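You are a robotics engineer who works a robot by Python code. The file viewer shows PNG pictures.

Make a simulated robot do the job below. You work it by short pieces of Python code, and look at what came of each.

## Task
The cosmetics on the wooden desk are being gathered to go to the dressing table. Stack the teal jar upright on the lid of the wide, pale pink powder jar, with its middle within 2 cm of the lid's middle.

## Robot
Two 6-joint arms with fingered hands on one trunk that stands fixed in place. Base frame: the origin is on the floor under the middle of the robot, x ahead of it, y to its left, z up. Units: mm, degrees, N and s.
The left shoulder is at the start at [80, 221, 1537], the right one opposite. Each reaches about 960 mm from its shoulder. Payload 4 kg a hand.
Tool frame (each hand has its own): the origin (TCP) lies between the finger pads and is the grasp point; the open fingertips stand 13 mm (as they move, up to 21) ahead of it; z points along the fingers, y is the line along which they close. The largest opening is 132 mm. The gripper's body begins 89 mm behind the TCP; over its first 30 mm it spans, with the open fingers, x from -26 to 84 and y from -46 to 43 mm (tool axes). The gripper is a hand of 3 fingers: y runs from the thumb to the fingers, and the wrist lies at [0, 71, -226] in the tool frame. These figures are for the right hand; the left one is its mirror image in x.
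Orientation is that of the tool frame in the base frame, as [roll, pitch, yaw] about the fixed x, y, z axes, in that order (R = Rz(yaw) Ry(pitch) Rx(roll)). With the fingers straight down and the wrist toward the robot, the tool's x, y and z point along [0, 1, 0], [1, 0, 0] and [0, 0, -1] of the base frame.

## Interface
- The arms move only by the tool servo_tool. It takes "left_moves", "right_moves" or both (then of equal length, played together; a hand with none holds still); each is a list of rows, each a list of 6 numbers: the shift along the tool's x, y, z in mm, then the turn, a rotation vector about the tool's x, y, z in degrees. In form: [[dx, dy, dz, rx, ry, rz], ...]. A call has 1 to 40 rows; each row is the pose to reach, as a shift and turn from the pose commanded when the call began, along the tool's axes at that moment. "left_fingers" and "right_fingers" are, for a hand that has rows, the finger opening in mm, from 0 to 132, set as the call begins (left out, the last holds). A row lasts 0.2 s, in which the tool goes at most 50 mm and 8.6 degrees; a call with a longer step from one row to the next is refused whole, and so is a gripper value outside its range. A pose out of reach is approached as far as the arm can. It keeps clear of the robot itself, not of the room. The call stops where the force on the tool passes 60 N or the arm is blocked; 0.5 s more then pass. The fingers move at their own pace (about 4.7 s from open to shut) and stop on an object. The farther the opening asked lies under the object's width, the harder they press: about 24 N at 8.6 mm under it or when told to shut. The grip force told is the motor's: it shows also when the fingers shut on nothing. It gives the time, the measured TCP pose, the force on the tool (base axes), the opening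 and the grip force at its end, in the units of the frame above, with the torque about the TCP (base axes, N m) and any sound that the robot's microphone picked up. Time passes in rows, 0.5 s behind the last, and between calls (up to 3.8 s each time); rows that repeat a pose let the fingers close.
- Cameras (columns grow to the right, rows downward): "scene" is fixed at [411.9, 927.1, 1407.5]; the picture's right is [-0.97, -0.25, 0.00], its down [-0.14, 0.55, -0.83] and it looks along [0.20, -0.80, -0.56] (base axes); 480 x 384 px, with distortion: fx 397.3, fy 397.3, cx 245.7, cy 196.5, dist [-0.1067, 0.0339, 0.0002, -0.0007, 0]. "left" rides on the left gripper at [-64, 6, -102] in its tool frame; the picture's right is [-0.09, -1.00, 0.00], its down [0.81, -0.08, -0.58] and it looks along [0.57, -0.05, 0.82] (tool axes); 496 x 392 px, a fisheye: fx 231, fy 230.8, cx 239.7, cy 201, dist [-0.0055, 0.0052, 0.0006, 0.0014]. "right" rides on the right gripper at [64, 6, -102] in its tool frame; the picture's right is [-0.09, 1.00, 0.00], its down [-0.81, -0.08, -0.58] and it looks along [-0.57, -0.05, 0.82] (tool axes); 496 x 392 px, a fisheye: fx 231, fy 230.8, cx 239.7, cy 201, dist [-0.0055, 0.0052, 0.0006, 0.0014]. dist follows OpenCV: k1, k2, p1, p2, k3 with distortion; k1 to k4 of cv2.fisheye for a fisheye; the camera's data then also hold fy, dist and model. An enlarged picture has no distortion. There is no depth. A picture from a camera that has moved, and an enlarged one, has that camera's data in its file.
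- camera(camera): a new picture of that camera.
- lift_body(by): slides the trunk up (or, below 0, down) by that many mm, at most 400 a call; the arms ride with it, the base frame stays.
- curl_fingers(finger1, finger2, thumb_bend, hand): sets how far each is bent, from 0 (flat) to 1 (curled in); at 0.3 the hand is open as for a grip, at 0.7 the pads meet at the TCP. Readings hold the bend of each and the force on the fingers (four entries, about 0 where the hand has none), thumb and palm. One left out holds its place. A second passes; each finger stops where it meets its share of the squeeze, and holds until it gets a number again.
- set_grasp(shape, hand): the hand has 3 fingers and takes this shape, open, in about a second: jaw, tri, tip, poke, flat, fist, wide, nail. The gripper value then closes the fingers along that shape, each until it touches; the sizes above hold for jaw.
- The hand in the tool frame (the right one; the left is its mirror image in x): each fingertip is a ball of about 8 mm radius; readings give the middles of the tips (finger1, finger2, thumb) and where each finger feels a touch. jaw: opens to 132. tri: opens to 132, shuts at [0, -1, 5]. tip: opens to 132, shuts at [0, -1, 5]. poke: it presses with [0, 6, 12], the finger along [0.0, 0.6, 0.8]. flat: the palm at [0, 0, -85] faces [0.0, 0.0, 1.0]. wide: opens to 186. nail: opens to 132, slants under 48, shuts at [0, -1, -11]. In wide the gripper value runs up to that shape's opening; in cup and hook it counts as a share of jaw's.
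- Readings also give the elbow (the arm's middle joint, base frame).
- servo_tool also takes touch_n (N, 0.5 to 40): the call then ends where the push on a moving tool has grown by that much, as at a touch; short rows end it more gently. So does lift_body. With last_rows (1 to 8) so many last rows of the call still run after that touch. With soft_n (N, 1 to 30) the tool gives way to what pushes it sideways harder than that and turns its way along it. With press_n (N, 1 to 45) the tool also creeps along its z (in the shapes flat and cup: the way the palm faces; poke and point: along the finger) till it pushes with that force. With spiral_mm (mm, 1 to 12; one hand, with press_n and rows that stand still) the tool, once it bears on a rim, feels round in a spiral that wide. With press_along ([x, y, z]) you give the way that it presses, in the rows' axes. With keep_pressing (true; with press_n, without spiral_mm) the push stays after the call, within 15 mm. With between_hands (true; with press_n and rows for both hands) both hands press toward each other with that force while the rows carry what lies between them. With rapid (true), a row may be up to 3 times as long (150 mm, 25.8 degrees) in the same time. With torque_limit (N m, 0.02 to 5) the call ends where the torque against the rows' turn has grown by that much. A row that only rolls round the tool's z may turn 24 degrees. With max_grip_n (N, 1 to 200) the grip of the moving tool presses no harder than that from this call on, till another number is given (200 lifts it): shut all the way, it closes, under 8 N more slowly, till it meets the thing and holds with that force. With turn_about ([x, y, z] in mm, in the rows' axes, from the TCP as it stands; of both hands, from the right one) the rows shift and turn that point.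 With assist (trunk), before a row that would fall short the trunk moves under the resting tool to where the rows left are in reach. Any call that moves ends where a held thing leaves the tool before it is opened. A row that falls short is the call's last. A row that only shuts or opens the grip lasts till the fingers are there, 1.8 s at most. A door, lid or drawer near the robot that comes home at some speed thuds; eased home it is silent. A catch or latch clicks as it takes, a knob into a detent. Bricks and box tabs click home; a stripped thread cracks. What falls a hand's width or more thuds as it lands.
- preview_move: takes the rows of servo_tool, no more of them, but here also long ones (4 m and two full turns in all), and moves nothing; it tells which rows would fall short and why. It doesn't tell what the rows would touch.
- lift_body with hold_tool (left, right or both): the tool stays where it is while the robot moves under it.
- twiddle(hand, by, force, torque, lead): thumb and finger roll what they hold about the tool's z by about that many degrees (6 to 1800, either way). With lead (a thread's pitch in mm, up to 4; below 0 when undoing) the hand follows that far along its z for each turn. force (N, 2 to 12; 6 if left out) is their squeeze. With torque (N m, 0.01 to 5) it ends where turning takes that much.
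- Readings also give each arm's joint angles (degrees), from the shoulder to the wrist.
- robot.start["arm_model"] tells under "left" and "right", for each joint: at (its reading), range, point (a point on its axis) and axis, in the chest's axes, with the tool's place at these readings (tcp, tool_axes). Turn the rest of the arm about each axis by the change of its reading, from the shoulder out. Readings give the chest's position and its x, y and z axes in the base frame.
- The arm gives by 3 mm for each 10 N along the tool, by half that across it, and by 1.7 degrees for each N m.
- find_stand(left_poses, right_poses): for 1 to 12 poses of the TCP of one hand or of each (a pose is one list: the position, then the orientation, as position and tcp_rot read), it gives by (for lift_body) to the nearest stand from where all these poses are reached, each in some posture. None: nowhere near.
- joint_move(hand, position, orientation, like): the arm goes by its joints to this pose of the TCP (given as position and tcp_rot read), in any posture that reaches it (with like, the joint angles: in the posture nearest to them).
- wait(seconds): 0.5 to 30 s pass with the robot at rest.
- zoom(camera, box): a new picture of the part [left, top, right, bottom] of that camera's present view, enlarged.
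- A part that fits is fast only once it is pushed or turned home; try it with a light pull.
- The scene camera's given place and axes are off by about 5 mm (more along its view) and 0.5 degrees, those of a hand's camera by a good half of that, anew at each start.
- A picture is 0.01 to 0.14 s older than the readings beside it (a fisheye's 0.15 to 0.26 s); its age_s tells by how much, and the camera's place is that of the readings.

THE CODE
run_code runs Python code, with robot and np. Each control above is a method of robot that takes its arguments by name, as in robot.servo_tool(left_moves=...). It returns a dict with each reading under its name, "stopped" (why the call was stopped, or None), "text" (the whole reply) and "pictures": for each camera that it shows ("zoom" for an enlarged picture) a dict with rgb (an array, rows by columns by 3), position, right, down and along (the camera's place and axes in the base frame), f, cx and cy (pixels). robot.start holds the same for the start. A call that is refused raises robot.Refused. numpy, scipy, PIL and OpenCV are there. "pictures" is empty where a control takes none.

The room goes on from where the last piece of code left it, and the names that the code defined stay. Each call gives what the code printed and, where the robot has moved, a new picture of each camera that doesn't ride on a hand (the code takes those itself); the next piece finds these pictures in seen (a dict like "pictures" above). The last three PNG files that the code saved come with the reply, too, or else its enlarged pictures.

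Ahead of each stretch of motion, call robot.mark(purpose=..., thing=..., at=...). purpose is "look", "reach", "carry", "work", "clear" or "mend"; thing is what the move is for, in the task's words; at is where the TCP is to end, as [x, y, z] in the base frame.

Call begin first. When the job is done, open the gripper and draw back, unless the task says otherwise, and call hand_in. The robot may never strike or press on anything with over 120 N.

Request:
begin()

```text
The code runs in /workdir/runs/start0.
t: 0.0
left_position: [442.6, 593.2, 948.9]
left_tcp_rot: [179.9, 0.0, 89.9]
left_ft_force: [-0.7, -1.0, 0.2]
left_ft_torque: [-0.01, 0.0, 0.05]
left_grip_width: 132.1
left_grip_force: 0.0
left_shape: jaw
left_bend: [0.3, 0.3, 0.3]
left_finger forces: [0.1, 0.0, 0.0, 0.0, 0.1, 0.0]
left_fingertips: [[-12.1, 73.6, 4.9], [12.8, 74.9, 4.6], [-0.2, -74.9, 3.9]]
left_joint angles: [40.9, 31.7, 0.0, 54.3, -27.8, -115.4, -46.4]
left_elbow: [253.2, 371.9, 1237.4]
right_position: [616.8, -319.5, 949.5]
right_tcp_rot: [-179.9, 0.1, 90.1]
right_ft_force: [0.0, -0.3, 0.2]
right_ft_torque: [0.0, -0.02, -0.02]
right_grip_width: 131.7
right_grip_force: 0.1
right_shape: jaw
right_bend: [0.3, 0.3, 0.3]
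right_finger forces: [0.0, 0.0, 0.0, 0.0, 0.0, 0.1]
right_fingertips: [[11.7, 73.6, 4.7], [-12.2, 73.4, 4.7], [0.4, -74.7, 2.9]]
right_joint angles: [9.5, 44.2, 0.0, 32.3, -6.7, -115.9, -10.2]
right_elbow: [364.0, -269.9, 1294.8]
trunk travel left (down, up): [-790.0, 50.0]
chest position: [5.3, 0.2, 1537.3]
chest axes: [[1.0, -0.0002, -0.0032], [0.0002, 1.0, -0.0007], [0.0032, 0.0007, 1.0]]
at 0 s; pictures: scene
```

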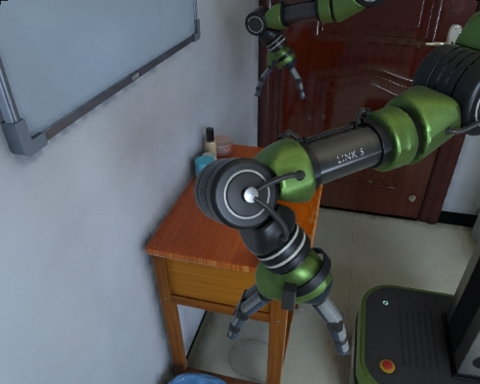

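```python
from PIL import Image
def save(p,name,scale=1):
    im=Image.fromarray(np.asarray(p['rgb']).astype(np.uint8))
    if scale!=1: im=im.resize((int(im.width*scale),int(im.height*scale)),Image.LANCZOS)
    im.save(name)
z=robot.zoom(camera="scene",box=[170,110,270,190]); zs0=z['pictures']['zoom']
print({k:v for k,v in zs0.items() if k!='rgb'}, zs0['rgb'].shape)
save(zs0,'z.png')
l=robot.camera(camera="left"); r=robot.camera(camera="right")
l0=l['pictures']['left']; r0=r['pictures']['right']
print({k:v for k,v in l0.items() if k!='rgb'});print({k:v for k,v in r0.items() if k!='rgb'})
save(l0,'l.png',2); save(r0,'r.png',2)
print(robot.start['arm_model'])
```

```text
{'position': array([ 411.9,  927.1, 1407.5]), 'right': array([-0.9695, -0.2452,  0.    ]), 'down': array([-0.1379,  0.5453, -0.8268]), 'along': array([ 0.2027, -0.8016, -0.5625]), 'f': 1888.7, 'cx': 363.3, 'cy': 414.9, 'age_s': 0.104} (384, 480, 3)
{'position': array([ 448.1,  528.5, 1050. ]), 'right': array([-9.959e-01, -9.120e-02,  2.000e-04]), 'down': array([-0.0745,  0.8145,  0.5754]), 'along': array([-0.0526,  0.573 , -0.8179]), 'f': 231.0, 'cx': 239.7, 'cy': 201.0, 'fy': 230.8, 'dist': array([-0.0055,  0.0052,  0.0006,  0.0014]), 'model': 'fisheye', 'age_s': 0.185}
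{'position': array([ 622. , -257.1, 1051.3]), 'right': array([ 0.9955, -0.0944, -0.0022]), 'down': array([-0.0759, -0.8142,  0.5756]), 'along': array([-0.0561, -0.5729, -0.8177]), 'f': 231.0, 'cx': 239.7, 'cy': 201.0, 'fy': 230.8, 'dist': array([-0.0055,  0.0052,  0.0006,  0.0014]), 'model': 'fisheye', 'age_s': 0.213}
{'left': {'at': [40.89, 31.73, 0.0, 54.33, -27.79, -115.4, -46.41], 'range': [[-107.0, 107.0], [-66.0, 124.0], [0.0, 0.0], [2.0, 147.0], [-164.0, 164.0], [-115.0, 115.0], [-172.0, 172.0]], 'point': [[74.8, 219.7, 104.1], [75.1, 219.7, 0.5], [120.1, 258.5, -95.0], [249.5, 370.2, -297.8], [330.2, 439.9, -342.9], [505.7, 591.8, -358.2], [461.0, 592.0, -412.1]], 'axis': [[-0.0032, -0.0007, 1.0], [0.6546, -0.756, 0.0016], [0.0, 0.0, 0.0], [0.6546, -0.756, 0.0016], [-0.7544, -0.6531, 0.0659], [0.5563, -0.6895, -0.4639], [0.6383, -0.0028, 0.7698]], 'slides': [False, False, False, False, False, False, False], 'tcp': [436.3, 592.4, -584.2], 'tool_axes': [[0.0018, 1.0, 0.0022], [1.0, -0.0018, 0.0058], [0.0058, 0.0022, -1.0]]}, 'right': {'at': [9.48, 44.15, 0.0, 32.35, -6.73, -115.85, -10.23], 'range': [[-107.0, 107.0], [-66.0, 124.0], [0.0, 0.0], [2.0, 147.0], [-164.0, 164.0], [-115.0, 115.0], [-172.0, 172.0]], 'point': [[74.8, -222.0, 103.8], [75.1, -221.9, 0.2], [152.7, -234.8, -80.3], [360.4, -269.2, -241.5], [456.8, -285.2, -303.7], [680.0, -322.4, -357.3], [635.3, -322.4, -411.1]], 'axis': [[0.0032, 0.0007, -1.0], [-0.1646, -0.9864, -0.0012], [0.0, 0.0, 0.0], [-0.1646, -0.9864, -0.0012], [0.9598, -0.1599, -0.2305], [-0.1369, -0.9841, 0.1128], [-0.639, 0.0007, -0.7692]], 'slides': [False, False, False, False, False, False, False], 'tcp': [610.4, -322.3, -583.3], 'tool_axes': [[0.0003, 1.0, 0.0007], [1.0, -0.0003, 0.005], [0.005, 0.0007, -1.0]]}}
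at 0 s; pictures: z.png, l.png, r.png
```

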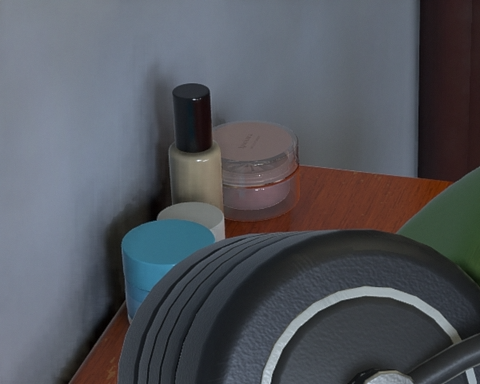

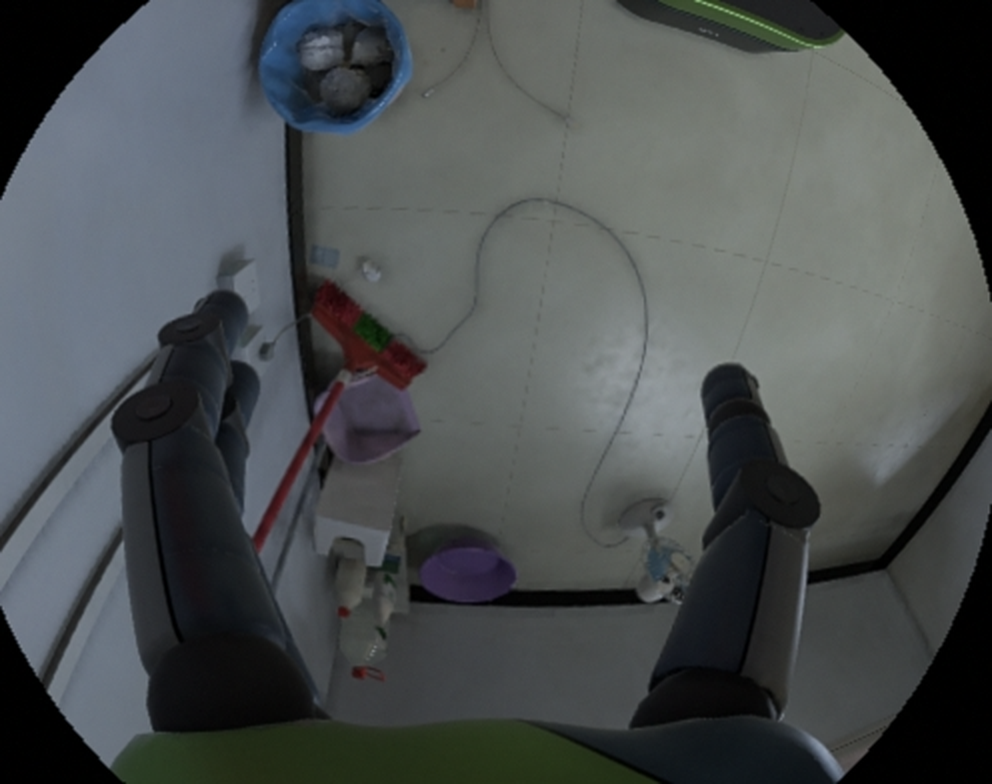

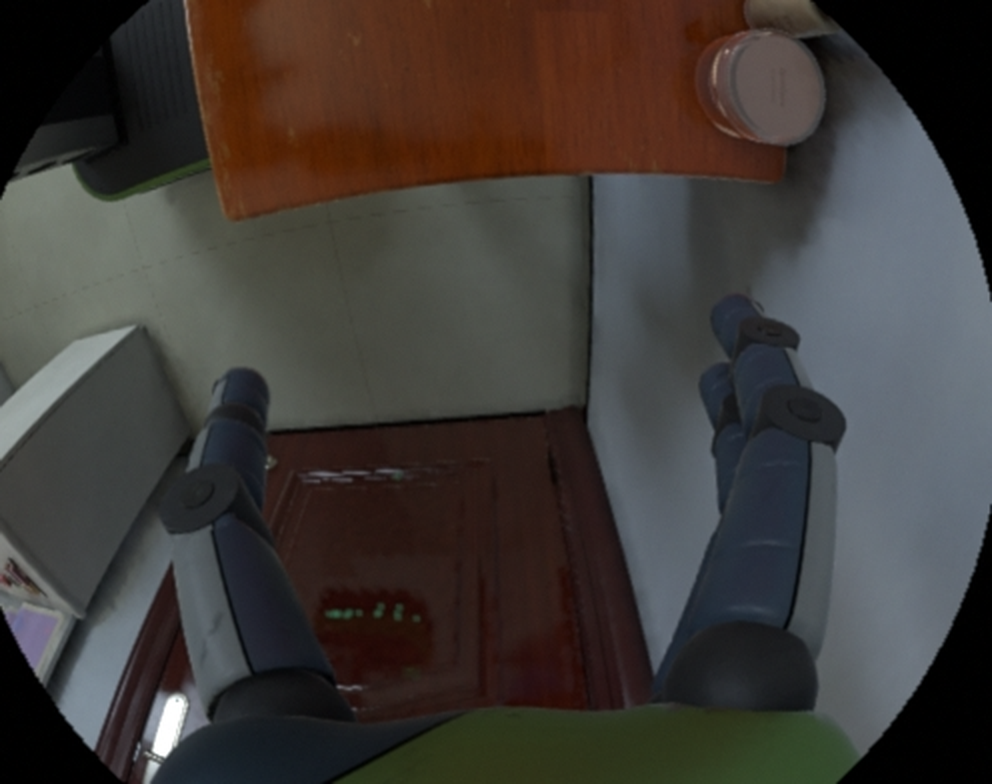

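```python
zr=robot.zoom(camera="right",box=[330,0,440,100])['pictures']['zoom']
print({k:v for k,v in zr.items() if k!='rgb'}, zr['rgb'].shape)
save(zr,'zr.png',2)
zs1=robot.zoom(camera="scene",box=[180,120,260,184])['pictures']['zoom']
print({k:v for k,v in zs1.items() if k!='rgb'}, zs1['rgb'].shape)
save(zs1,'zs.png',2)
s0=robot.camera(camera="scene")['pictures']['scene']
print({k:v for k,v in s0.items() if k!='rgb'})
save(s0,'s.png',2.5)
```

```text
{'position': array([ 622. , -257.1, 1051.3]), 'right': array([ 0.9955, -0.0944, -0.0022]), 'down': array([-0.0759, -0.8142,  0.5756]), 'along': array([-0.0561, -0.5729, -0.8177]), 'f': 291.7, 'cx': -129.7, 'cy': 625.3, 'age_s': 0.213} (496, 496, 3)
{'position': array([ 411.9,  927.1, 1407.5]), 'right': array([-0.9695, -0.2452,  0.    ]), 'down': array([-0.1379,  0.5453, -0.8268]), 'along': array([ 0.2027, -0.8016, -0.5625]), 'f': 2363.4, 'cx': 393.7, 'cy': 458.2, 'age_s': 0.104} (384, 480, 3)
{'position': array([ 411.9,  927.1, 1407.5]), 'right': array([-0.9695, -0.2452,  0.    ]), 'down': array([-0.1379,  0.5453, -0.8268]), 'along': array([ 0.2027, -0.8016, -0.5625]), 'f': 397.3, 'cx': 245.7, 'cy': 196.5, 'fy': 397.3, 'dist': array([-0.1067,  0.0339,  0.0002, -0.0007,  0.    ]), 'model': 'radial', 'age_s': 0.104}
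at 0 s; pictures: zr.png, zs.png, s.png
```

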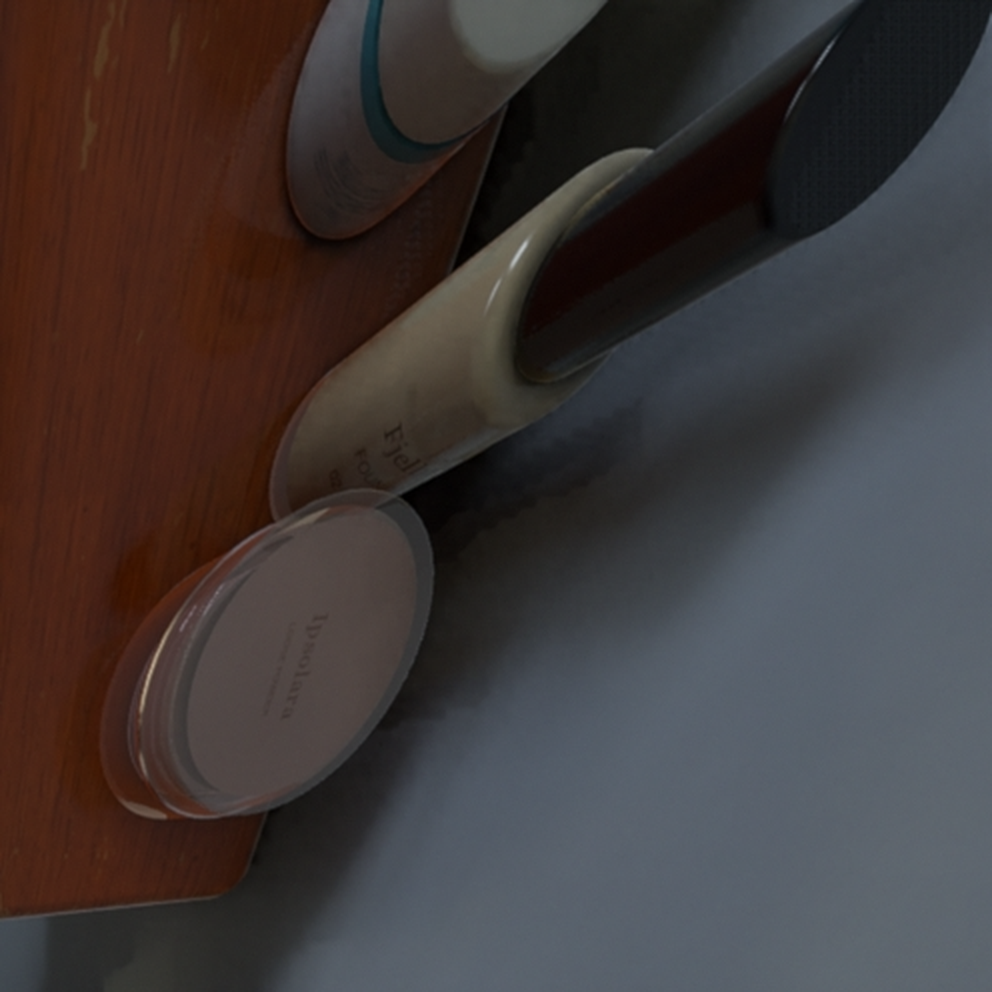

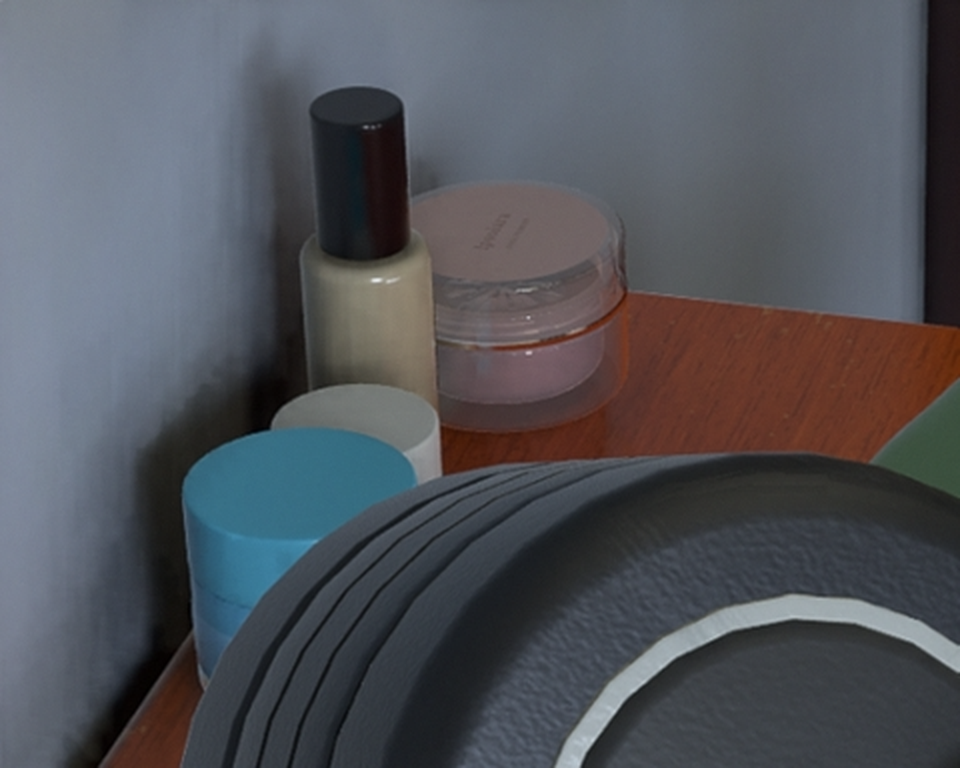

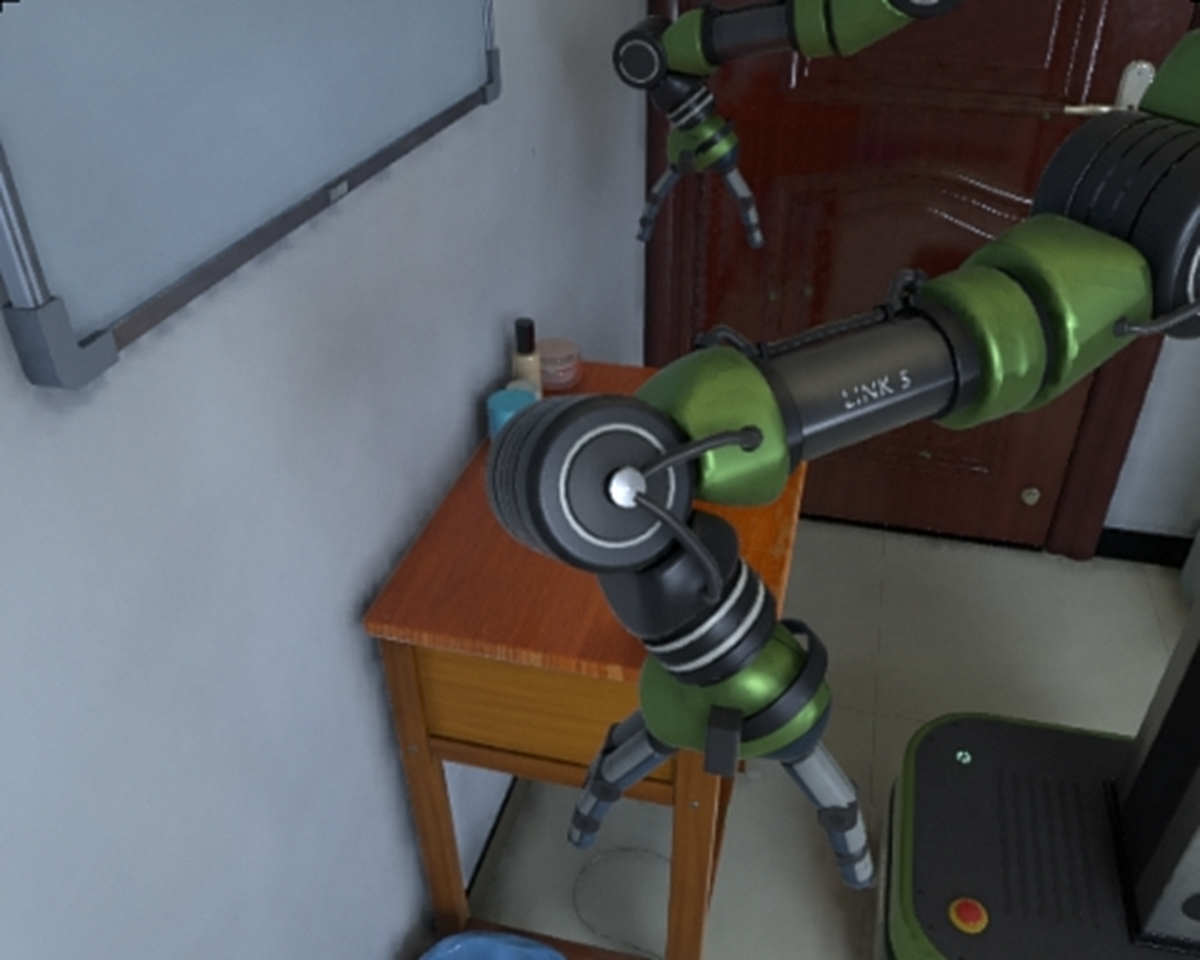

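```python
import cv2
from scipy.spatial.transform import Rotation as Rot
from scipy.optimize import least_squares
def camR(p): return np.array([p['right'],p['down'],p['along']]).T
def ray(p,u,v):
    m=p.get('model')
    K=np.array([[p['f'],0,p['cx']],[0,p.get('fy',p['f']),p['cy']],[0,0,1.]])
    if m=='fisheye':
        x=(u-p['cx'])/p['f']; y=(v-p['cy'])/p['fy']; rd=np.hypot(x,y); k=p['dist']; th=rd
        for i in range(30): th=rd/(1+k[0]*th**2+k[1]*th**4+k[2]*th**6+k[3]*th**8)
        d=np.array([np.sin(th)*x/rd,np.sin(th)*y/rd,np.cos(th)])
    elif m=='radial':
        q=cv2.undistortPoints(np.array([[[u,v]]],float),K,np.array(p['dist'],float))[0,0]; d=np.array([q[0],q[1],1])
    else: d=np.array([(u-p['cx'])/p['f'],(v-p['cy'])/p['f'],1])
    d=camR(p)@d; return np.array(p['position'],float),d/np.linalg.norm(d)
def proj(p,X):
    X=np.atleast_2d(X); c=(X-p['position'])@camR(p); m=p.get('model')
    if m=='fisheye':
        r=np.hypot(c[:,0],c[:,1]); th=np.arctan2(r,c[:,2]); k=p['dist']; td=th*(1+k[0]*th**2+k[1]*th**4+k[2]*th**6+k[3]*th**8)
        return np.c_[p['cx']+p['f']*td*c[:,0]/r,p['cy']+p['fy']*td*c[:,1]/r]
    x=c[:,0]/c[:,2]; y=c[:,1]/c[:,2]
    if m=='radial':
        k1,k2,p1,p2,k3=p['dist']; r2=x*x+y*y; s=1+k1*r2+k2*r2**2+k3*r2**3
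        x,y=x*s+2*p1*x*y+p2*(r2+2*x*x), y*s+p1*(r2+2*y*y)+2*p2*x*y
    return np.c_[p['cx']+p['f']*x,p['cy']+p.get('fy',p['f'])*y]
def tri(*rs):
    A=sum(np.eye(3)-np.outer(d,d) for o,d in rs); b=sum((np.eye(3)-np.outer(d,d))@o for o,d in rs)
    X=np.linalg.solve(A,b); return X.round(1),[round(float(np.linalg.norm(np.cross(X-o,d))),1) for o,d in rs]
def onz(r,z): o,d=r; return (o+d*(z-o[2])/d[2]).round(1)
print('powder top',tri(ray(zs1,510/2,232/2),ray(zr,300/2,652/2)))
print('bottle cap bottom',tri(ray(zs1,364/2,241/2),ray(zr,580/2,285/2)))
for z in [720,740,760,780]:
    print(z,'desk corner r',onz(ray(zr,245/2,895/2),z),onz(ray(r0,228/2,220/2),z),'scene far edge',onz(ray(zs1,630/2,292/2),z),onz(ray(zs1,958/2,327/2),z),'near corner',onz(ray(s0,365/2.5,622/2.5),z), 'back edge',onz(ray(zs1,100/2,766/2),z))
for z in [780,800,820,840]:
    print(z,'teal',onz(ray(zs1,299/2,483/2),z),'white',onz(ray(zs1,355/2,421/2),z))
```

```text
powder top (array([ 784.7, -228.5,  816.6]), [0.2, 0.2])
bottle cap bottom (array([ 809. , -178.3,  833.4]), [2.0, 2.0])
720 desk corner r [ 862.8 -301.9  720. ] [ 419.6 -297.2  720. ] scene far edge [ 795.9 -385.6  720. ] [ 688.6 -387.5  720. ] near corner [851.3 244.7 720. ] back edge [858.2 -77.2 720. ]
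740 desk corner r [ 848.3 -299.2  740. ] [ 431.8 -294.7  740. ] scene far edge [ 784.8 -347.4  740. ] [ 680.6 -349.3  740. ] near corner [838.5 264.6 740. ] back edge [845.2 -48.  740. ]
760 desk corner r [ 833.8 -296.5  760. ] [ 444.1 -292.3  760. ] scene far edge [ 773.6 -309.2  760. ] [ 672.5 -311.   760. ] near corner [825.7 284.4 760. ] back edge [832.2 -18.8 760. ]
780 desk corner r [ 819.2 -293.8  780. ] [ 456.3 -289.9  780. ] scene far edge [ 762.4 -271.   780. ] [ 664.5 -272.8  780. ] near corner [812.9 304.3 780. ] back edge [819.3  10.4 780. ]
780 teal [ 818.7 -138.2  780. ] white [ 815.2 -175.8  780. ]
800 teal [ 805.7 -104.3  800. ] white [ 802.4 -140.6  800. ]
820 teal [792.8 -70.3 820. ] white [ 789.5 -105.5  820. ]
840 teal [779.8 -36.4 840. ] white [776.7 -70.3 840. ]
at 0 s; pictures: none, as the robot has not moved
```

```python
zr2=robot.zoom(camera="right",box=[350,0,440,40])['pictures']['zoom']
print({k:v for k,v in zr2.items() if k!='rgb'}, zr2['rgb'].shape)
def saveb(p,name,scale=2,g=0.6):
    a=(255*(np.asarray(p['rgb'])/255.)**g).astype(np.uint8); save({'rgb':a},name,scale)
saveb(zr2,'zr2.png')
zr3=robot.zoom(camera="right",box=[230,70,380,230])['pictures']['zoom']; saveb(zr3,'zr3.png')
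zs2=robot.zoom(camera="scene",box=[130,230,290,384])['pictures']['zoom']; saveb(zs2,'zs2.png')
print('wall floor line right cam',onz(ray(r0,587/2,200/2),0),onz(ray(r0,585/2,400/2),0))
print('wall floor line left cam',onz(ray(l0,302/2,150/2),0),onz(ray(l0,308/2,280/2),0))
for z in (80,100): print(z,'skirting top',onz(ray(l0,285/2,150/2),z),onz(ray(l0,292/2,280/2),z),onz(ray(r0,594/2,200/2),z))
```

```text
{'position': array([ 622. , -257.1, 1051.3]), 'right': array([ 0.9955, -0.0944, -0.0022]), 'down': array([-0.0759, -0.8142,  0.5756]), 'along': array([-0.0561, -0.5729, -0.8177]), 'f': 329.2, 'cx': -210.1, 'cy': 705.8, 'age_s': 0.213} (496, 496, 3)
wall floor line right cam [ 846.4 -456.9    0. ] [  847.3 -1014.5     0. ]
wall floor line left cam [843.4 606.6   0. ] [839.9 932.4   0. ]
80 skirting top [852.6 598.6  80. ] [850.7 902.5  80. ] [ 844.6 -442.    80. ]
100 skirting top [844.3 597.2 100. ] [842.4 894.8 100. ] [ 840.  -438.2  100. ]
at 0 s; pictures: zr2.png, zr3.png, zs2.png
```

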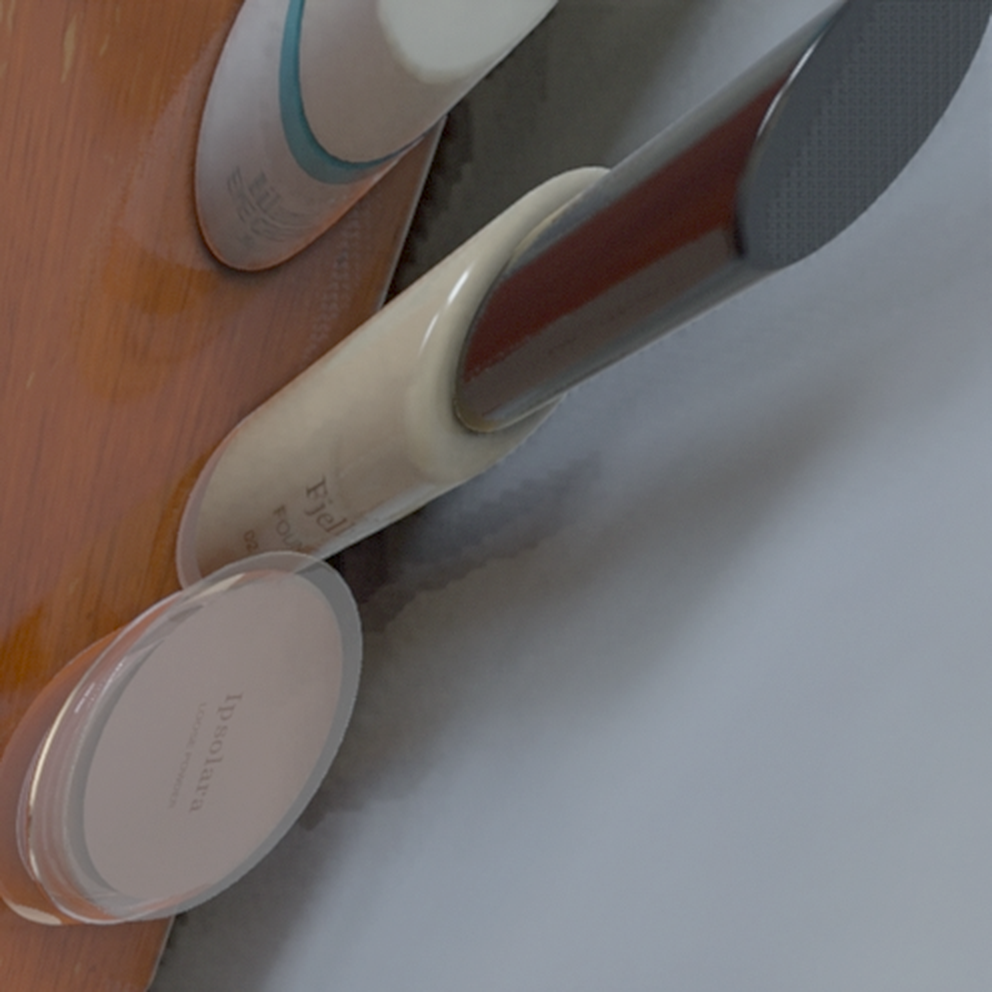

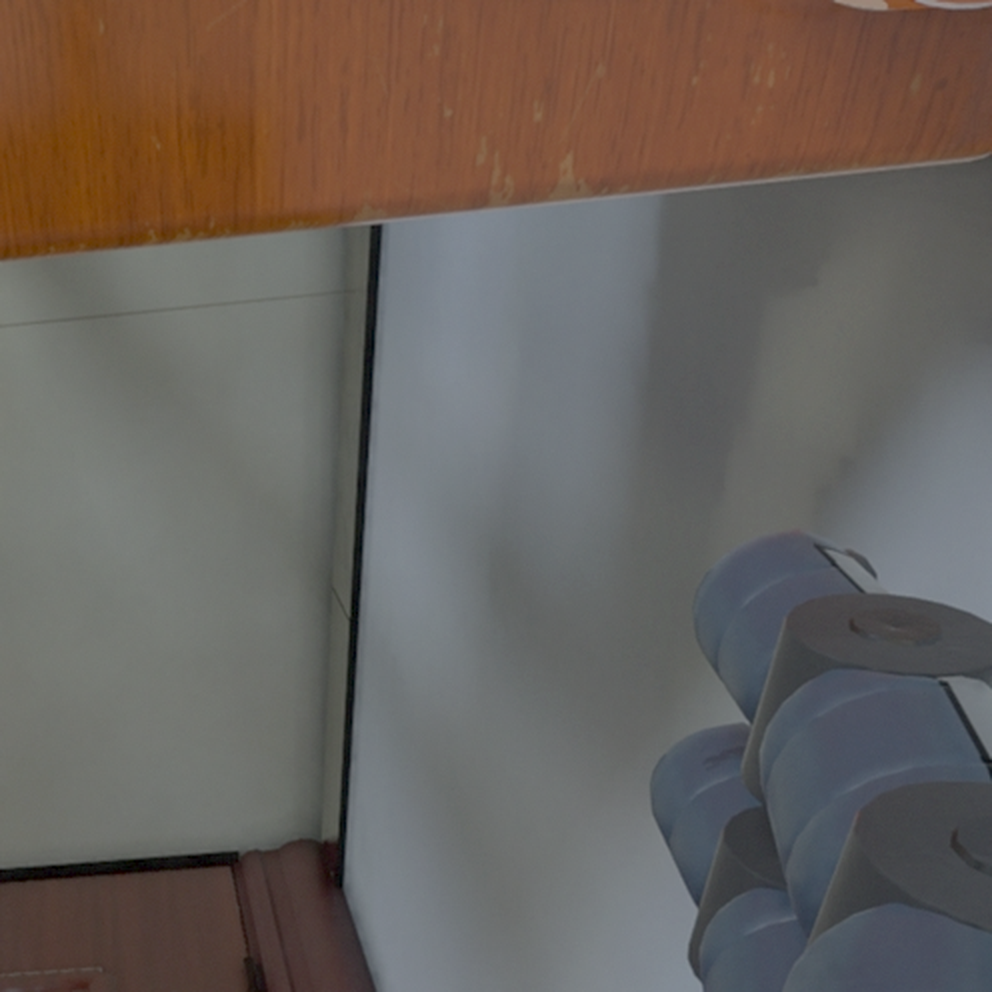

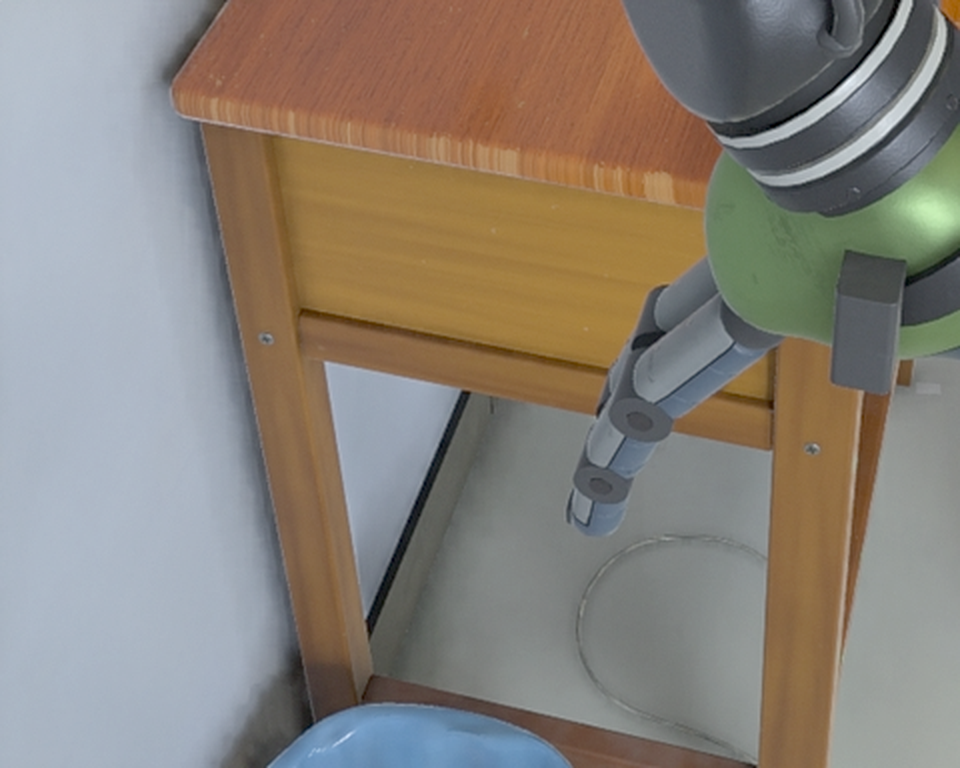

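```python
print('skirt bottom R',onz(ray(zr3,345/2,240/2),0),onz(ray(zr3,332/2,585/2),0),onz(ray(zr3,322/2,830/2),0))
print('skirt bottom S',onz(ray(zs2,494/2,413/2),0),onz(ray(zs2,395/2,660/2),0))
for z in (80,100,120): print(z,'wall at skirt top R',onz(ray(zr3,382/2,230/2),z),onz(ray(zr3,347/2,835/2),z),'S',onz(ray(zs2,461/2,392/2),z),onz(ray(zs2,366/2,622/2),z))
def circ(c,r,z,n=360):
    a=np.linspace(0,2*np.pi,n); return np.c_[c[0]+r*np.cos(a),c[1]+r*np.sin(a),np.full(n,z)]
def cres(p,pts,c,r,z,s=2):
    P=proj(p,circ(c,r,z,1440))
    out=[]
    for q in pts:
        q=(np.array(q)+.5)/s-.5
        out.append(-cv2.pointPolygonTest(P.astype(np.float32),(float(q[0]),float(q[1])),True))
    return np.array(out)
def rres(p,pts,c,r,z,s=2):
    out=[]
    for q in pts:
        o,d=ray(p,(q[0]+.5)/s-.5,(q[1]+.5)/s-.5); X=o+d*(z-o[2])/d[2]; out.append(np.hypot(X[0]-c[0],X[1]-c[1])-r)
    return np.array(out)
def fitc(obs,x0):
    f=lambda v:np.concatenate([rres(p,pts,v[:2],v[3],v[2]) for p,pts in obs])
    s=least_squares(f,x0); return s.x.round(1),s.fun.round(1)
def fitz(p,pts,z,x0):
    s=least_squares(lambda v:rres(p,pts,v[:2],v[2],z),x0); return s.x.round(1),s.fun.round(1)
pw_s=[(510,180),(450,186),(570,187),(610,208),(622,230),(500,284),(440,277),(580,270)]
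pw_r=[(370,490),(434,560),(420,650),(370,735),(300,795),(235,814),(180,780),(170,720),(200,620),(270,535)]
print('powder',fitc([(zs1,pw_s),(zr,pw_r)],[785,-228,816,35]))
wh_s=[(272,421),(300,393),(355,384),(410,393),(438,421),(420,446)]
wh_r=[(450,10),(462,52),(500,73),(545,55),(600,5)]
print('white',fitc([(zs1,wh_s),(zr,wh_r)],[795,-120,810,22]))
cp_s=[(310,106),(356,87),(403,106),(356,125),(325,92),(390,93)]
cp_r=[(768,195),(790,240),(850,215),(920,135),(985,20),(800,90),(855,10)]
print('cap',fitc([(zs1,cp_s),(zr,cp_r)],[805,-175,875,13]))
te_s=[(183,490),(215,448),(299,428),(380,442),(416,478),(299,539),(220,526)]
for z in (800,810,820,830,840): print('teal',z,fitz(zs1,te_s,z,[790,-70,30]))
print('white bottom',fitz(zr2,[(195,200),(207,250),(245,270),(290,255),(205,120)],767,[795,-120,22]))
for x in (815,825,835):
    for uv in [(120,345),(490,100),(70,388)]:
        o,d=ray(s0,uv[0]/2.5,uv[1]/2.5); print(x,(o+d*(x-o[0])/d[0]).round(),end=' ')
    print()
```

```text
skirt bottom R [ 831.9 -408.4    0. ] [ 832.4 -717.4    0. ] [  832.1 -1018.8     0. ]
skirt bottom S [ 835.4 -142.7    0. ] [835.8 109.6   0. ]
80 wall at skirt top R [ 844.2 -392.6   80. ] [ 843. -970.   80.] S [846.1 -96.2  80. ] [844.7 131.5  80. ]
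100 wall at skirt top R [ 839.6 -389.8  100. ] [ 838.4 -955.3  100. ] S [839.5 -80.8 100. ] [838.2 143.5 100. ]
120 wall at skirt top R [ 835. -387.  120.] [ 833.9 -940.6  120. ] S [833.  -65.4 120. ] [831.6 155.5 120. ]
powder (array([ 786.4, -232.1,  815.3,   33.3]), array([ 0.2,  1.5, -0.3, -1.4, -1.4, -0.2,  0.5, -1.1,  0.1, -0.6, -0.5,
       -0.5, -0.4,  0.2,  1. ,  1.1,  1.3,  0.4]))
white (array([ 794.6, -119.9,  811.2,   22.2]), array([ 0.2,  1.4,  0. , -0.7, -0.6, -0.5,  1.1,  1.2,  0.5, -0.7, -1.9]))
cap (array([ 807.9, -179.7,  873.8,   12.4]), array([ 3.3,  1.7, -3.1, -1.4,  3.6, -1.5,  1.1,  0.4, -1.1, -3.5, -3.1,
        2. ,  1.7]))
teal 800 (array([ 806.1, -104.9,   30.3]), array([ 0.2,  0.3, -0.1, -0.5,  0.5,  0. , -0.4]))
teal 810 (array([799.6, -87.9,  29.8]), array([ 0.2,  0.3, -0.1, -0.5,  0.5,  0. , -0.4]))
teal 820 (array([793.1, -70.9,  29.3]), array([ 0.2,  0.3, -0.1, -0.5,  0.5,  0. , -0.4]))
teal 830 (array([786.6, -53.9,  28.8]), array([ 0.2,  0.3, -0.1, -0.5,  0.5,  0. , -0.4]))
teal 840 (array([780.1, -36.9,  28.3]), array([ 0.2,  0.3, -0.1, -0.5,  0.5,  0. , -0.4]))
white bottom (array([ 792.9, -121.5,   19.7]), array([ 0.1,  0.1, -0.3,  0.1, -0.1]))
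815 [ 815.  502. 1162.] 815 [ 815. -118. 1163.] 815 [ 815.  547. 1158.] 
825 [ 825.  491. 1156.] 825 [ 825. -144. 1157.] 825 [ 825.  538. 1152.] 
835 [ 835.  481. 1150.] 835 [ 835. -170. 1151.] 835 [ 835.  528. 1146.]
at 0 s; pictures: none, as the robot has not moved
```

```python
def Rg(phi,t):
    p=np.radians(phi); t=np.radians(t)
    y=-np.array([np.sin(p),np.cos(p),0]); z=np.array([np.cos(p)*np.sin(t),-np.sin(p)*np.sin(t),-np.cos(t)])
    return np.array([np.cross(y,z),y,z]).T
def rpy(R): return Rot.from_matrix(R).as_euler('xyz',degrees=True)
def Rm(e): return Rot.from_euler('xyz',e,degrees=True).as_matrix()
AM=robot.start['arm_model']['right']
def fk(q,chest):
    R=np.eye(3); t=np.zeros(3); pts=[]
    for i in range(7):
        a=np.array(AM['axis'][i]); p=np.array(AM['point'][i])
        pts.append(R@p+t+chest)
        if np.linalg.norm(a)<.5: continue
        Ri=Rot.from_rotvec(a/np.linalg.norm(a)*np.radians(q[i]-AM['at'][i])).as_matrix()
        t=R@(p-Ri@p)+t; R=R@Ri
    return R@np.array(AM['tcp'])+t+chest, R@np.array(AM['tool_axes']).T, np.array(pts)
def ik(P,R,q0,chest):
    idx=[0,1,3,4,5,6]
    def f(v):
        q=np.zeros(7); q[idx]=v; p,r,_=fk(q,chest)
        return np.r_[p-P,200*Rot.from_matrix(r@R.T).as_rotvec(),0.003*(v-np.array(q0)[idx])]
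    s=least_squares(f,np.array(q0)[idx]); q=np.zeros(7); q[idx]=s.x
    return q,np.linalg.norm(s.fun[:6])
def interp(P0,R0,P1,R1,s):
    return P0+(P1-P0)*s, Rot.from_rotvec(Rot.from_matrix(R1@R0.T).as_rotvec()*s).as_matrix()@R0
P0=np.array(robot.start['right_position']); R0=Rm(robot.start['right_tcp_rot'])
for t in (45,55):
    poses=[[710,20,900,*rpy(Rg(50,t))],[792,-68,797,*rpy(Rg(50,t))],[780,-68,900,*rpy(Rg(50,t))],[786,-231,846,*rpy(Rg(-15,t))]]
    print(t,robot.find_stand(right_poses=[[float(a) for a in p] for p in poses])['text'])
    for dz in (-300,):
        ch=np.array([5.3,0.2,1537.3+dz]); q=np.array(AM['at'])
        W=[(P0,R0)]+[(np.array(p[:3]),Rm(p[3:])) for p in poses]
        for a,b in zip(W[:-1],W[1:]):
            for s in np.linspace(0,1,6):
                q,e=ik(*interp(*a,*b,s),q,ch); print(dz,q.round(),round(e,1),'wrist',fk(q,ch)[2][5].round(),'elbow',fk(q,ch)[2][3].round())
            print()
```

```text
45 by: -500.0
-300 [   9.   49.    0.   74.  -20. -162.  -26.] 0.0 wrist [ 688. -319. 1175.] elbow [ 385. -270. 1020.]
-300 [   7.   43.    0.   85.   32. -152.   43.] 0.0 wrist [ 654. -288. 1173.] elbow [ 363. -254.  991.]
-300 [   1.   35.    0.   97.   38. -130.   72.] 0.0 wrist [ 608. -230. 1157.] elbow [ 330. -225.  955.]
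-300 [  -9.   29.    0.  103.   26. -105.   93.] 0.0 wrist [ 568. -142. 1130.] elbow [ 293. -187.  928.]
-300 [-22.  27.   0.  99.   2. -81. 119.] 0.0 wrist [ 546.  -30. 1095.] elbow [ 271. -143.  922.]
-300 [-34.  34.   0.  80. -31. -66. 157.] 0.0 wrist [ 553.   97. 1060.] elbow [283. -86. 950.]

-300 [-34.  34.   0.  80. -31. -66. 157.] 0.0 wrist [ 553.   97. 1060.] elbow [283. -86. 950.]
-300 [-32.  34.   0.  77. -30. -62. 156.] 0.0 wrist [ 570.   79. 1039.] elbow [287. -95. 949.]
-300 [-29.  34.   0.  74. -29. -58. 156.] 0.0 wrist [ 586.   62. 1018.] elbow [ 292. -103.  949.]
-300 [-27.  35.   0.  69. -28. -54. 156.] 0.0 wrist [602.  44. 998.] elbow [ 299. -111.  951.]
-300 [-25.  35.   0.  64. -28. -49. 156.] 0.0 wrist [619.  26. 977.] elbow [ 307. -117.  955.]
-300 [-23.  37.   0.  58. -28. -44. 156.] 0.0 wrist [635.   9. 957.] elbow [ 318. -123.  962.]

-300 [-23.  37.   0.  58. -28. -44. 156.] 0.0 wrist [635.   9. 957.] elbow [ 318. -123.  962.]
-300 [-23.  37.   0.  62. -26. -47. 154.] 0.0 wrist [633.   9. 977.] elbow [ 316. -124.  960.]
-300 [-23.  36.   0.  66. -25. -50. 152.] 0.0 wrist [630.   9. 998.] elbow [ 315. -123.  959.]
-300 [-23.  37.   0.  69. -24. -54. 150.] 0.0 wrist [ 628.    9. 1018.] elbow [ 316. -123.  960.]
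-300 [-23.  37.   0.  72. -23. -57. 149.] 0.0 wrist [ 626.    9. 1039.] elbow [ 317. -122.  962.]
-300 [-23.  37.   0.  75. -23. -60. 148.] 0.0 wrist [ 623.    9. 1060.] elbow [ 319. -120.  964.]

-300 [-23.  37.   0.  75. -23. -60. 148.] 0.0 wrist [ 623.    9. 1060.] elbow [ 319. -120.  964.]
-300 [-17.  31.   0.  84.  -4. -58. 127.] 0.0 wrist [ 611.  -61. 1049.] elbow [ 299. -155.  938.]
-300 [-10.  28.   0.  88.  16. -60. 106.] 0.0 wrist [ 608. -133. 1038.] elbow [ 288. -187.  925.]
-300 [ -2.  27.   0.  87.  33. -67.  86.] 0.0 wrist [ 613. -205. 1027.] elbow [ 286. -215.  922.]
-300 [  6.  29.   0.  82.  47. -77.  69.] 0.0 wrist [ 628. -275. 1016.] elbow [ 296. -242.  929.]
-300 [ 12.  34.   0.  72.  55. -88.  53.] 0.0 wrist [ 650. -341. 1006.] elbow [ 318. -271.  949.]

55 by: -500.0
-300 [   9.   49.    0.   74.  -20. -162.  -26.] 0.0 wrist [ 688. -319. 1175.] elbow [ 385. -270. 1020.]
-300 [   7.   42.    0.   87.   32. -151.   41.] 0.0 wrist [ 644. -289. 1173.] elbow [ 358. -254.  985.]
-300 [   1.   33.    0.  101.   36. -128.   68.] 0.0 wrist [ 591. -228. 1153.] elbow [ 317. -224.  944.]
-300 [ -11.   25.    0.  107.   22. -101.   88.] 0.0 wrist [ 545. -135. 1118.] elbow [ 272. -186.  915.]
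-300 [-25.  24.   0. 101.  -5. -75. 116.] 0.0 wrist [ 524.  -16. 1074.] elbow [ 250. -143.  910.]
-300 [-37.  33.   0.  78. -42. -61. 158.] 0.0 wrist [ 537.  116. 1029.] elbow [269. -82. 943.]

-300 [-37.  33.   0.  78. -42. -61. 158.] 0.0 wrist [ 537.  116. 1029.] elbow [269. -82. 943.]
-300 [-34.  32.   0.  75. -41. -57. 159.] 0.0 wrist [ 553.   99. 1009.] elbow [274. -91. 942.]
-300 [-32.  33.   0.  71. -41. -53. 160.] 0.0 wrist [570.  81. 988.] elbow [280. -99. 942.]
-300 [-29.  33.   0.  67. -41. -49. 161.] 0.0 wrist [586.  63. 968.] elbow [ 287. -105.  945.]
-300 [-27.  34.   0.  62. -42. -44. 162.] 0.0 wrist [603.  46. 947.] elbow [ 296. -111.  949.]
-300 [-25.  36.   0.  55. -44. -39. 165.] 0.0 wrist [619.  28. 926.] elbow [ 308. -116.  956.]

-300 [-25.  36.   0.  55. -44. -39. 165.] 0.0 wrist [619.  28. 926.] elbow [ 308. -116.  956.]
-300 [-25.  35.   0.  60. -41. -42. 161.] 0.0 wrist [617.  28. 947.] elbow [ 305. -117.  953.]
-300 [-25.  35.   0.  64. -38. -45. 157.] 0.0 wrist [614.  28. 968.] elbow [ 303. -118.  952.]
-300 [-25.  35.   0.  68. -36. -48. 154.] 0.0 wrist [612.  28. 988.] elbow [ 302. -118.  951.]
-300 [-25.  35.   0.  71. -35. -51. 152.] 0.0 wrist [ 609.   28. 1009.] elbow [ 303. -117.  952.]
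-300 [-25.  35.   0.  74. -34. -54. 150.] 0.0 wrist [ 607.   28. 1029.] elbow [ 304. -116.  953.]

-300 [-25.  35.   0.  74. -34. -54. 150.] 0.0 wrist [ 607.   28. 1029.] elbow [ 304. -116.  953.]
-300 [-19.  28.   0.  84. -12. -49. 127.] 0.0 wrist [ 591.  -46. 1019.] elbow [ 278. -154.  924.]
-300 [-11.  23.   0.  90.  12. -50. 102.] 0.0 wrist [ 585. -123. 1008.] elbow [ 261. -186.  909.]
-300 [ -2.  22.   0.  90.  35. -57.  78.] 0.0 wrist [ 589. -200.  997.] elbow [ 257. -214.  905.]
-300 [  6.  24.   0.  85.  51. -69.  59.] 0.0 wrist [ 603. -275.  986.] elbow [ 269. -241.  911.]
-300 [ 13.  29.   0.  74.  60. -82.  44.] 0.0 wrist [ 626. -347.  975.] elbow [ 293. -270.  930.]
at 0 s; pictures: scene
```

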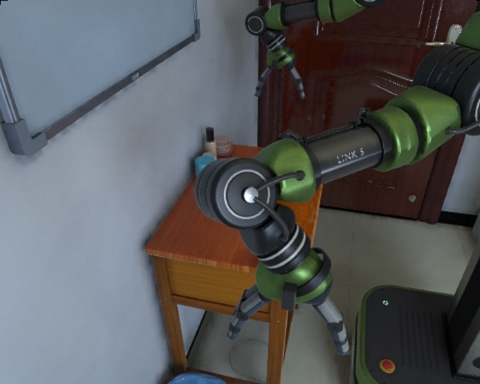

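```python
for t in (40,45):
  for p in [[700,10,950,*rpy(Rg(50,t))],[792,-68,797,*rpy(Rg(50,t))],[780,-68,900,*rpy(Rg(50,t))],[786,-231,846,*rpy(Rg(-15,t))]]:
    print(t,np.round(p),robot.find_stand(right_poses=[[float(a) for a in p]])['text'])
im=cv2.resize(np.asarray(s0['rgb']).astype(np.uint8),None,fx=2.5,fy=2.5,interpolation=cv2.INTER_CUBIC)
for x in range(450,831,50):
    for y in range(-200,151,50):
        u,v=proj(s0,np.array([x,y,900.]))[0]; cv2.circle(im,(int(u*2.5),int(v*2.5)),2,(255,255,0) if y else (255,0,0),-1)
Image.fromarray(im).save('o.png')
def rows_to(Pc,Rc,poses):
    return [[float(a) for a in np.r_[Rc.T@(P-Pc),Rot.from_matrix(Rc.T@R).as_rotvec(degrees=True)]] for P,R in poses]
A=np.array([690,-10,960.]); RA=Rg(50,45)
ps=[interp(P0,R0,A,RA,s) for s in np.linspace(0,1,21)[1:]]
print(robot.preview_move(right_moves=rows_to(P0,R0,ps))['text'])
q=np.array(AM['at']); ch=np.array([5.3,0.2,1537.3])
for P,R in ps:
    q,e=ik(P,R,q,ch); print(q.round(),round(e,1),fk(q,ch)[2][5].round())
for dz in (-200,-250,-300):
    qq,e=ik(np.array([792,-68,797.]),RA,q,ch+[0,0,dz]); print(dz,qq.round(),e)
```

```text
40 [700.  10. 950. 180. -40. -50.] by: -300.0
40 [792. -68. 797. 180. -40. -50.] by: -500.0
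40 [780. -68. 900. 180. -40. -50.] by: -400.0
40 [ 786. -231.  846.  180.  -40.   15.] by: -500.0
45 [700.  10. 950. 180. -45. -50.] by: -300.0
45 [792. -68. 797. 180. -45. -50.] by: -500.0
45 [780. -68. 900. 180. -45. -50.] by: -400.0
45 [ 786. -231.  846.  180.  -45.   15.] by: -500.0
right hand would fall short: row 1, 2, 3, 4, 20 (row 1: joint 5 at its end (1 is at the shoulder); short by 8.0 mm and 4.0 degrees; another posture of the arm reaches the last pose; with assist the robot looks for a place from which the rows are in reach)
right fingertips at the last pose, as now bent (base frame): [[639.0, -69.0, 967.0], [628.0, -56.0, 950.0], [748.0, 34.0, 960.0]]
[   9.   42.    0.   36.   -1. -116.   -3.] 0.0 [ 680. -315. 1179.]
[   8.   39.    0.   43.    5. -116.    4.] 0.0 [ 671. -309. 1181.]
[   8.   35.    0.   49.   11. -115.   12.] 0.0 [ 661. -303. 1183.]
[   7.   33.    0.   54.   16. -114.   20.] 0.0 [ 650. -294. 1185.]
[   6.   30.    0.   59.   20. -111.   27.] 0.0 [ 638. -284. 1185.]
[   5.   27.    0.   63.   24. -107.   34.] 0.0 [ 625. -272. 1184.]
[   4.   24.    0.   67.   26. -102.   41.] 0.0 [ 613. -258. 1183.]
[  2.  22.   0.  70.  28. -97.  48.] 0.0 [ 600. -242. 1181.]
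[  0.  20.   0.  73.  30. -91.  54.] 0.0 [ 588. -224. 1178.]
[ -2.  18.   0.  75.  30. -85.  60.] 0.0 [ 576. -205. 1175.]
[ -5.  16.   0.  77.  29. -78.  67.] 0.0 [ 565. -183. 1171.]
[ -7.  15.   0.  78.  27. -70.  74.] 0.0 [ 556. -160. 1166.]
[-10.  14.   0.  78.  24. -63.  82.] 0.0 [ 547. -135. 1161.]
[-14.  14.   0.  77.  20. -56.  91.] 0.0 [ 540. -109. 1155.]
[-17.  15.   0.  76.  13. -49. 102.] 0.0 [ 534.  -82. 1149.]
[-21.  16.   0.  73.   5. -43. 114.] 0.0 [ 530.  -54. 1143.]
[-24.  17.   0.  70.  -7. -39. 129.] 0.0 [ 528.  -24. 1137.]
[-27.  20.   0.  65. -20. -36. 147.] 0.0 [ 528.    6. 1131.]
[-30.  23.   0.  59. -35. -36. 166.] 0.0 [ 529.   36. 1125.]
[-33.  28.   0.  51. -49. -37. 185.] 0.0 [ 533.   67. 1120.]
-200 [-23.  43.   0.  31. -47. -26. 179.] 0.0002534139182722808
-250 [-23.  38.   0.  48. -33. -36. 164.] 0.0002312933154666217
-300 [-23.  37.   0.  58. -28. -44. 156.] 0.0002790052091369293
at 0 s; pictures: scene, o.png
```

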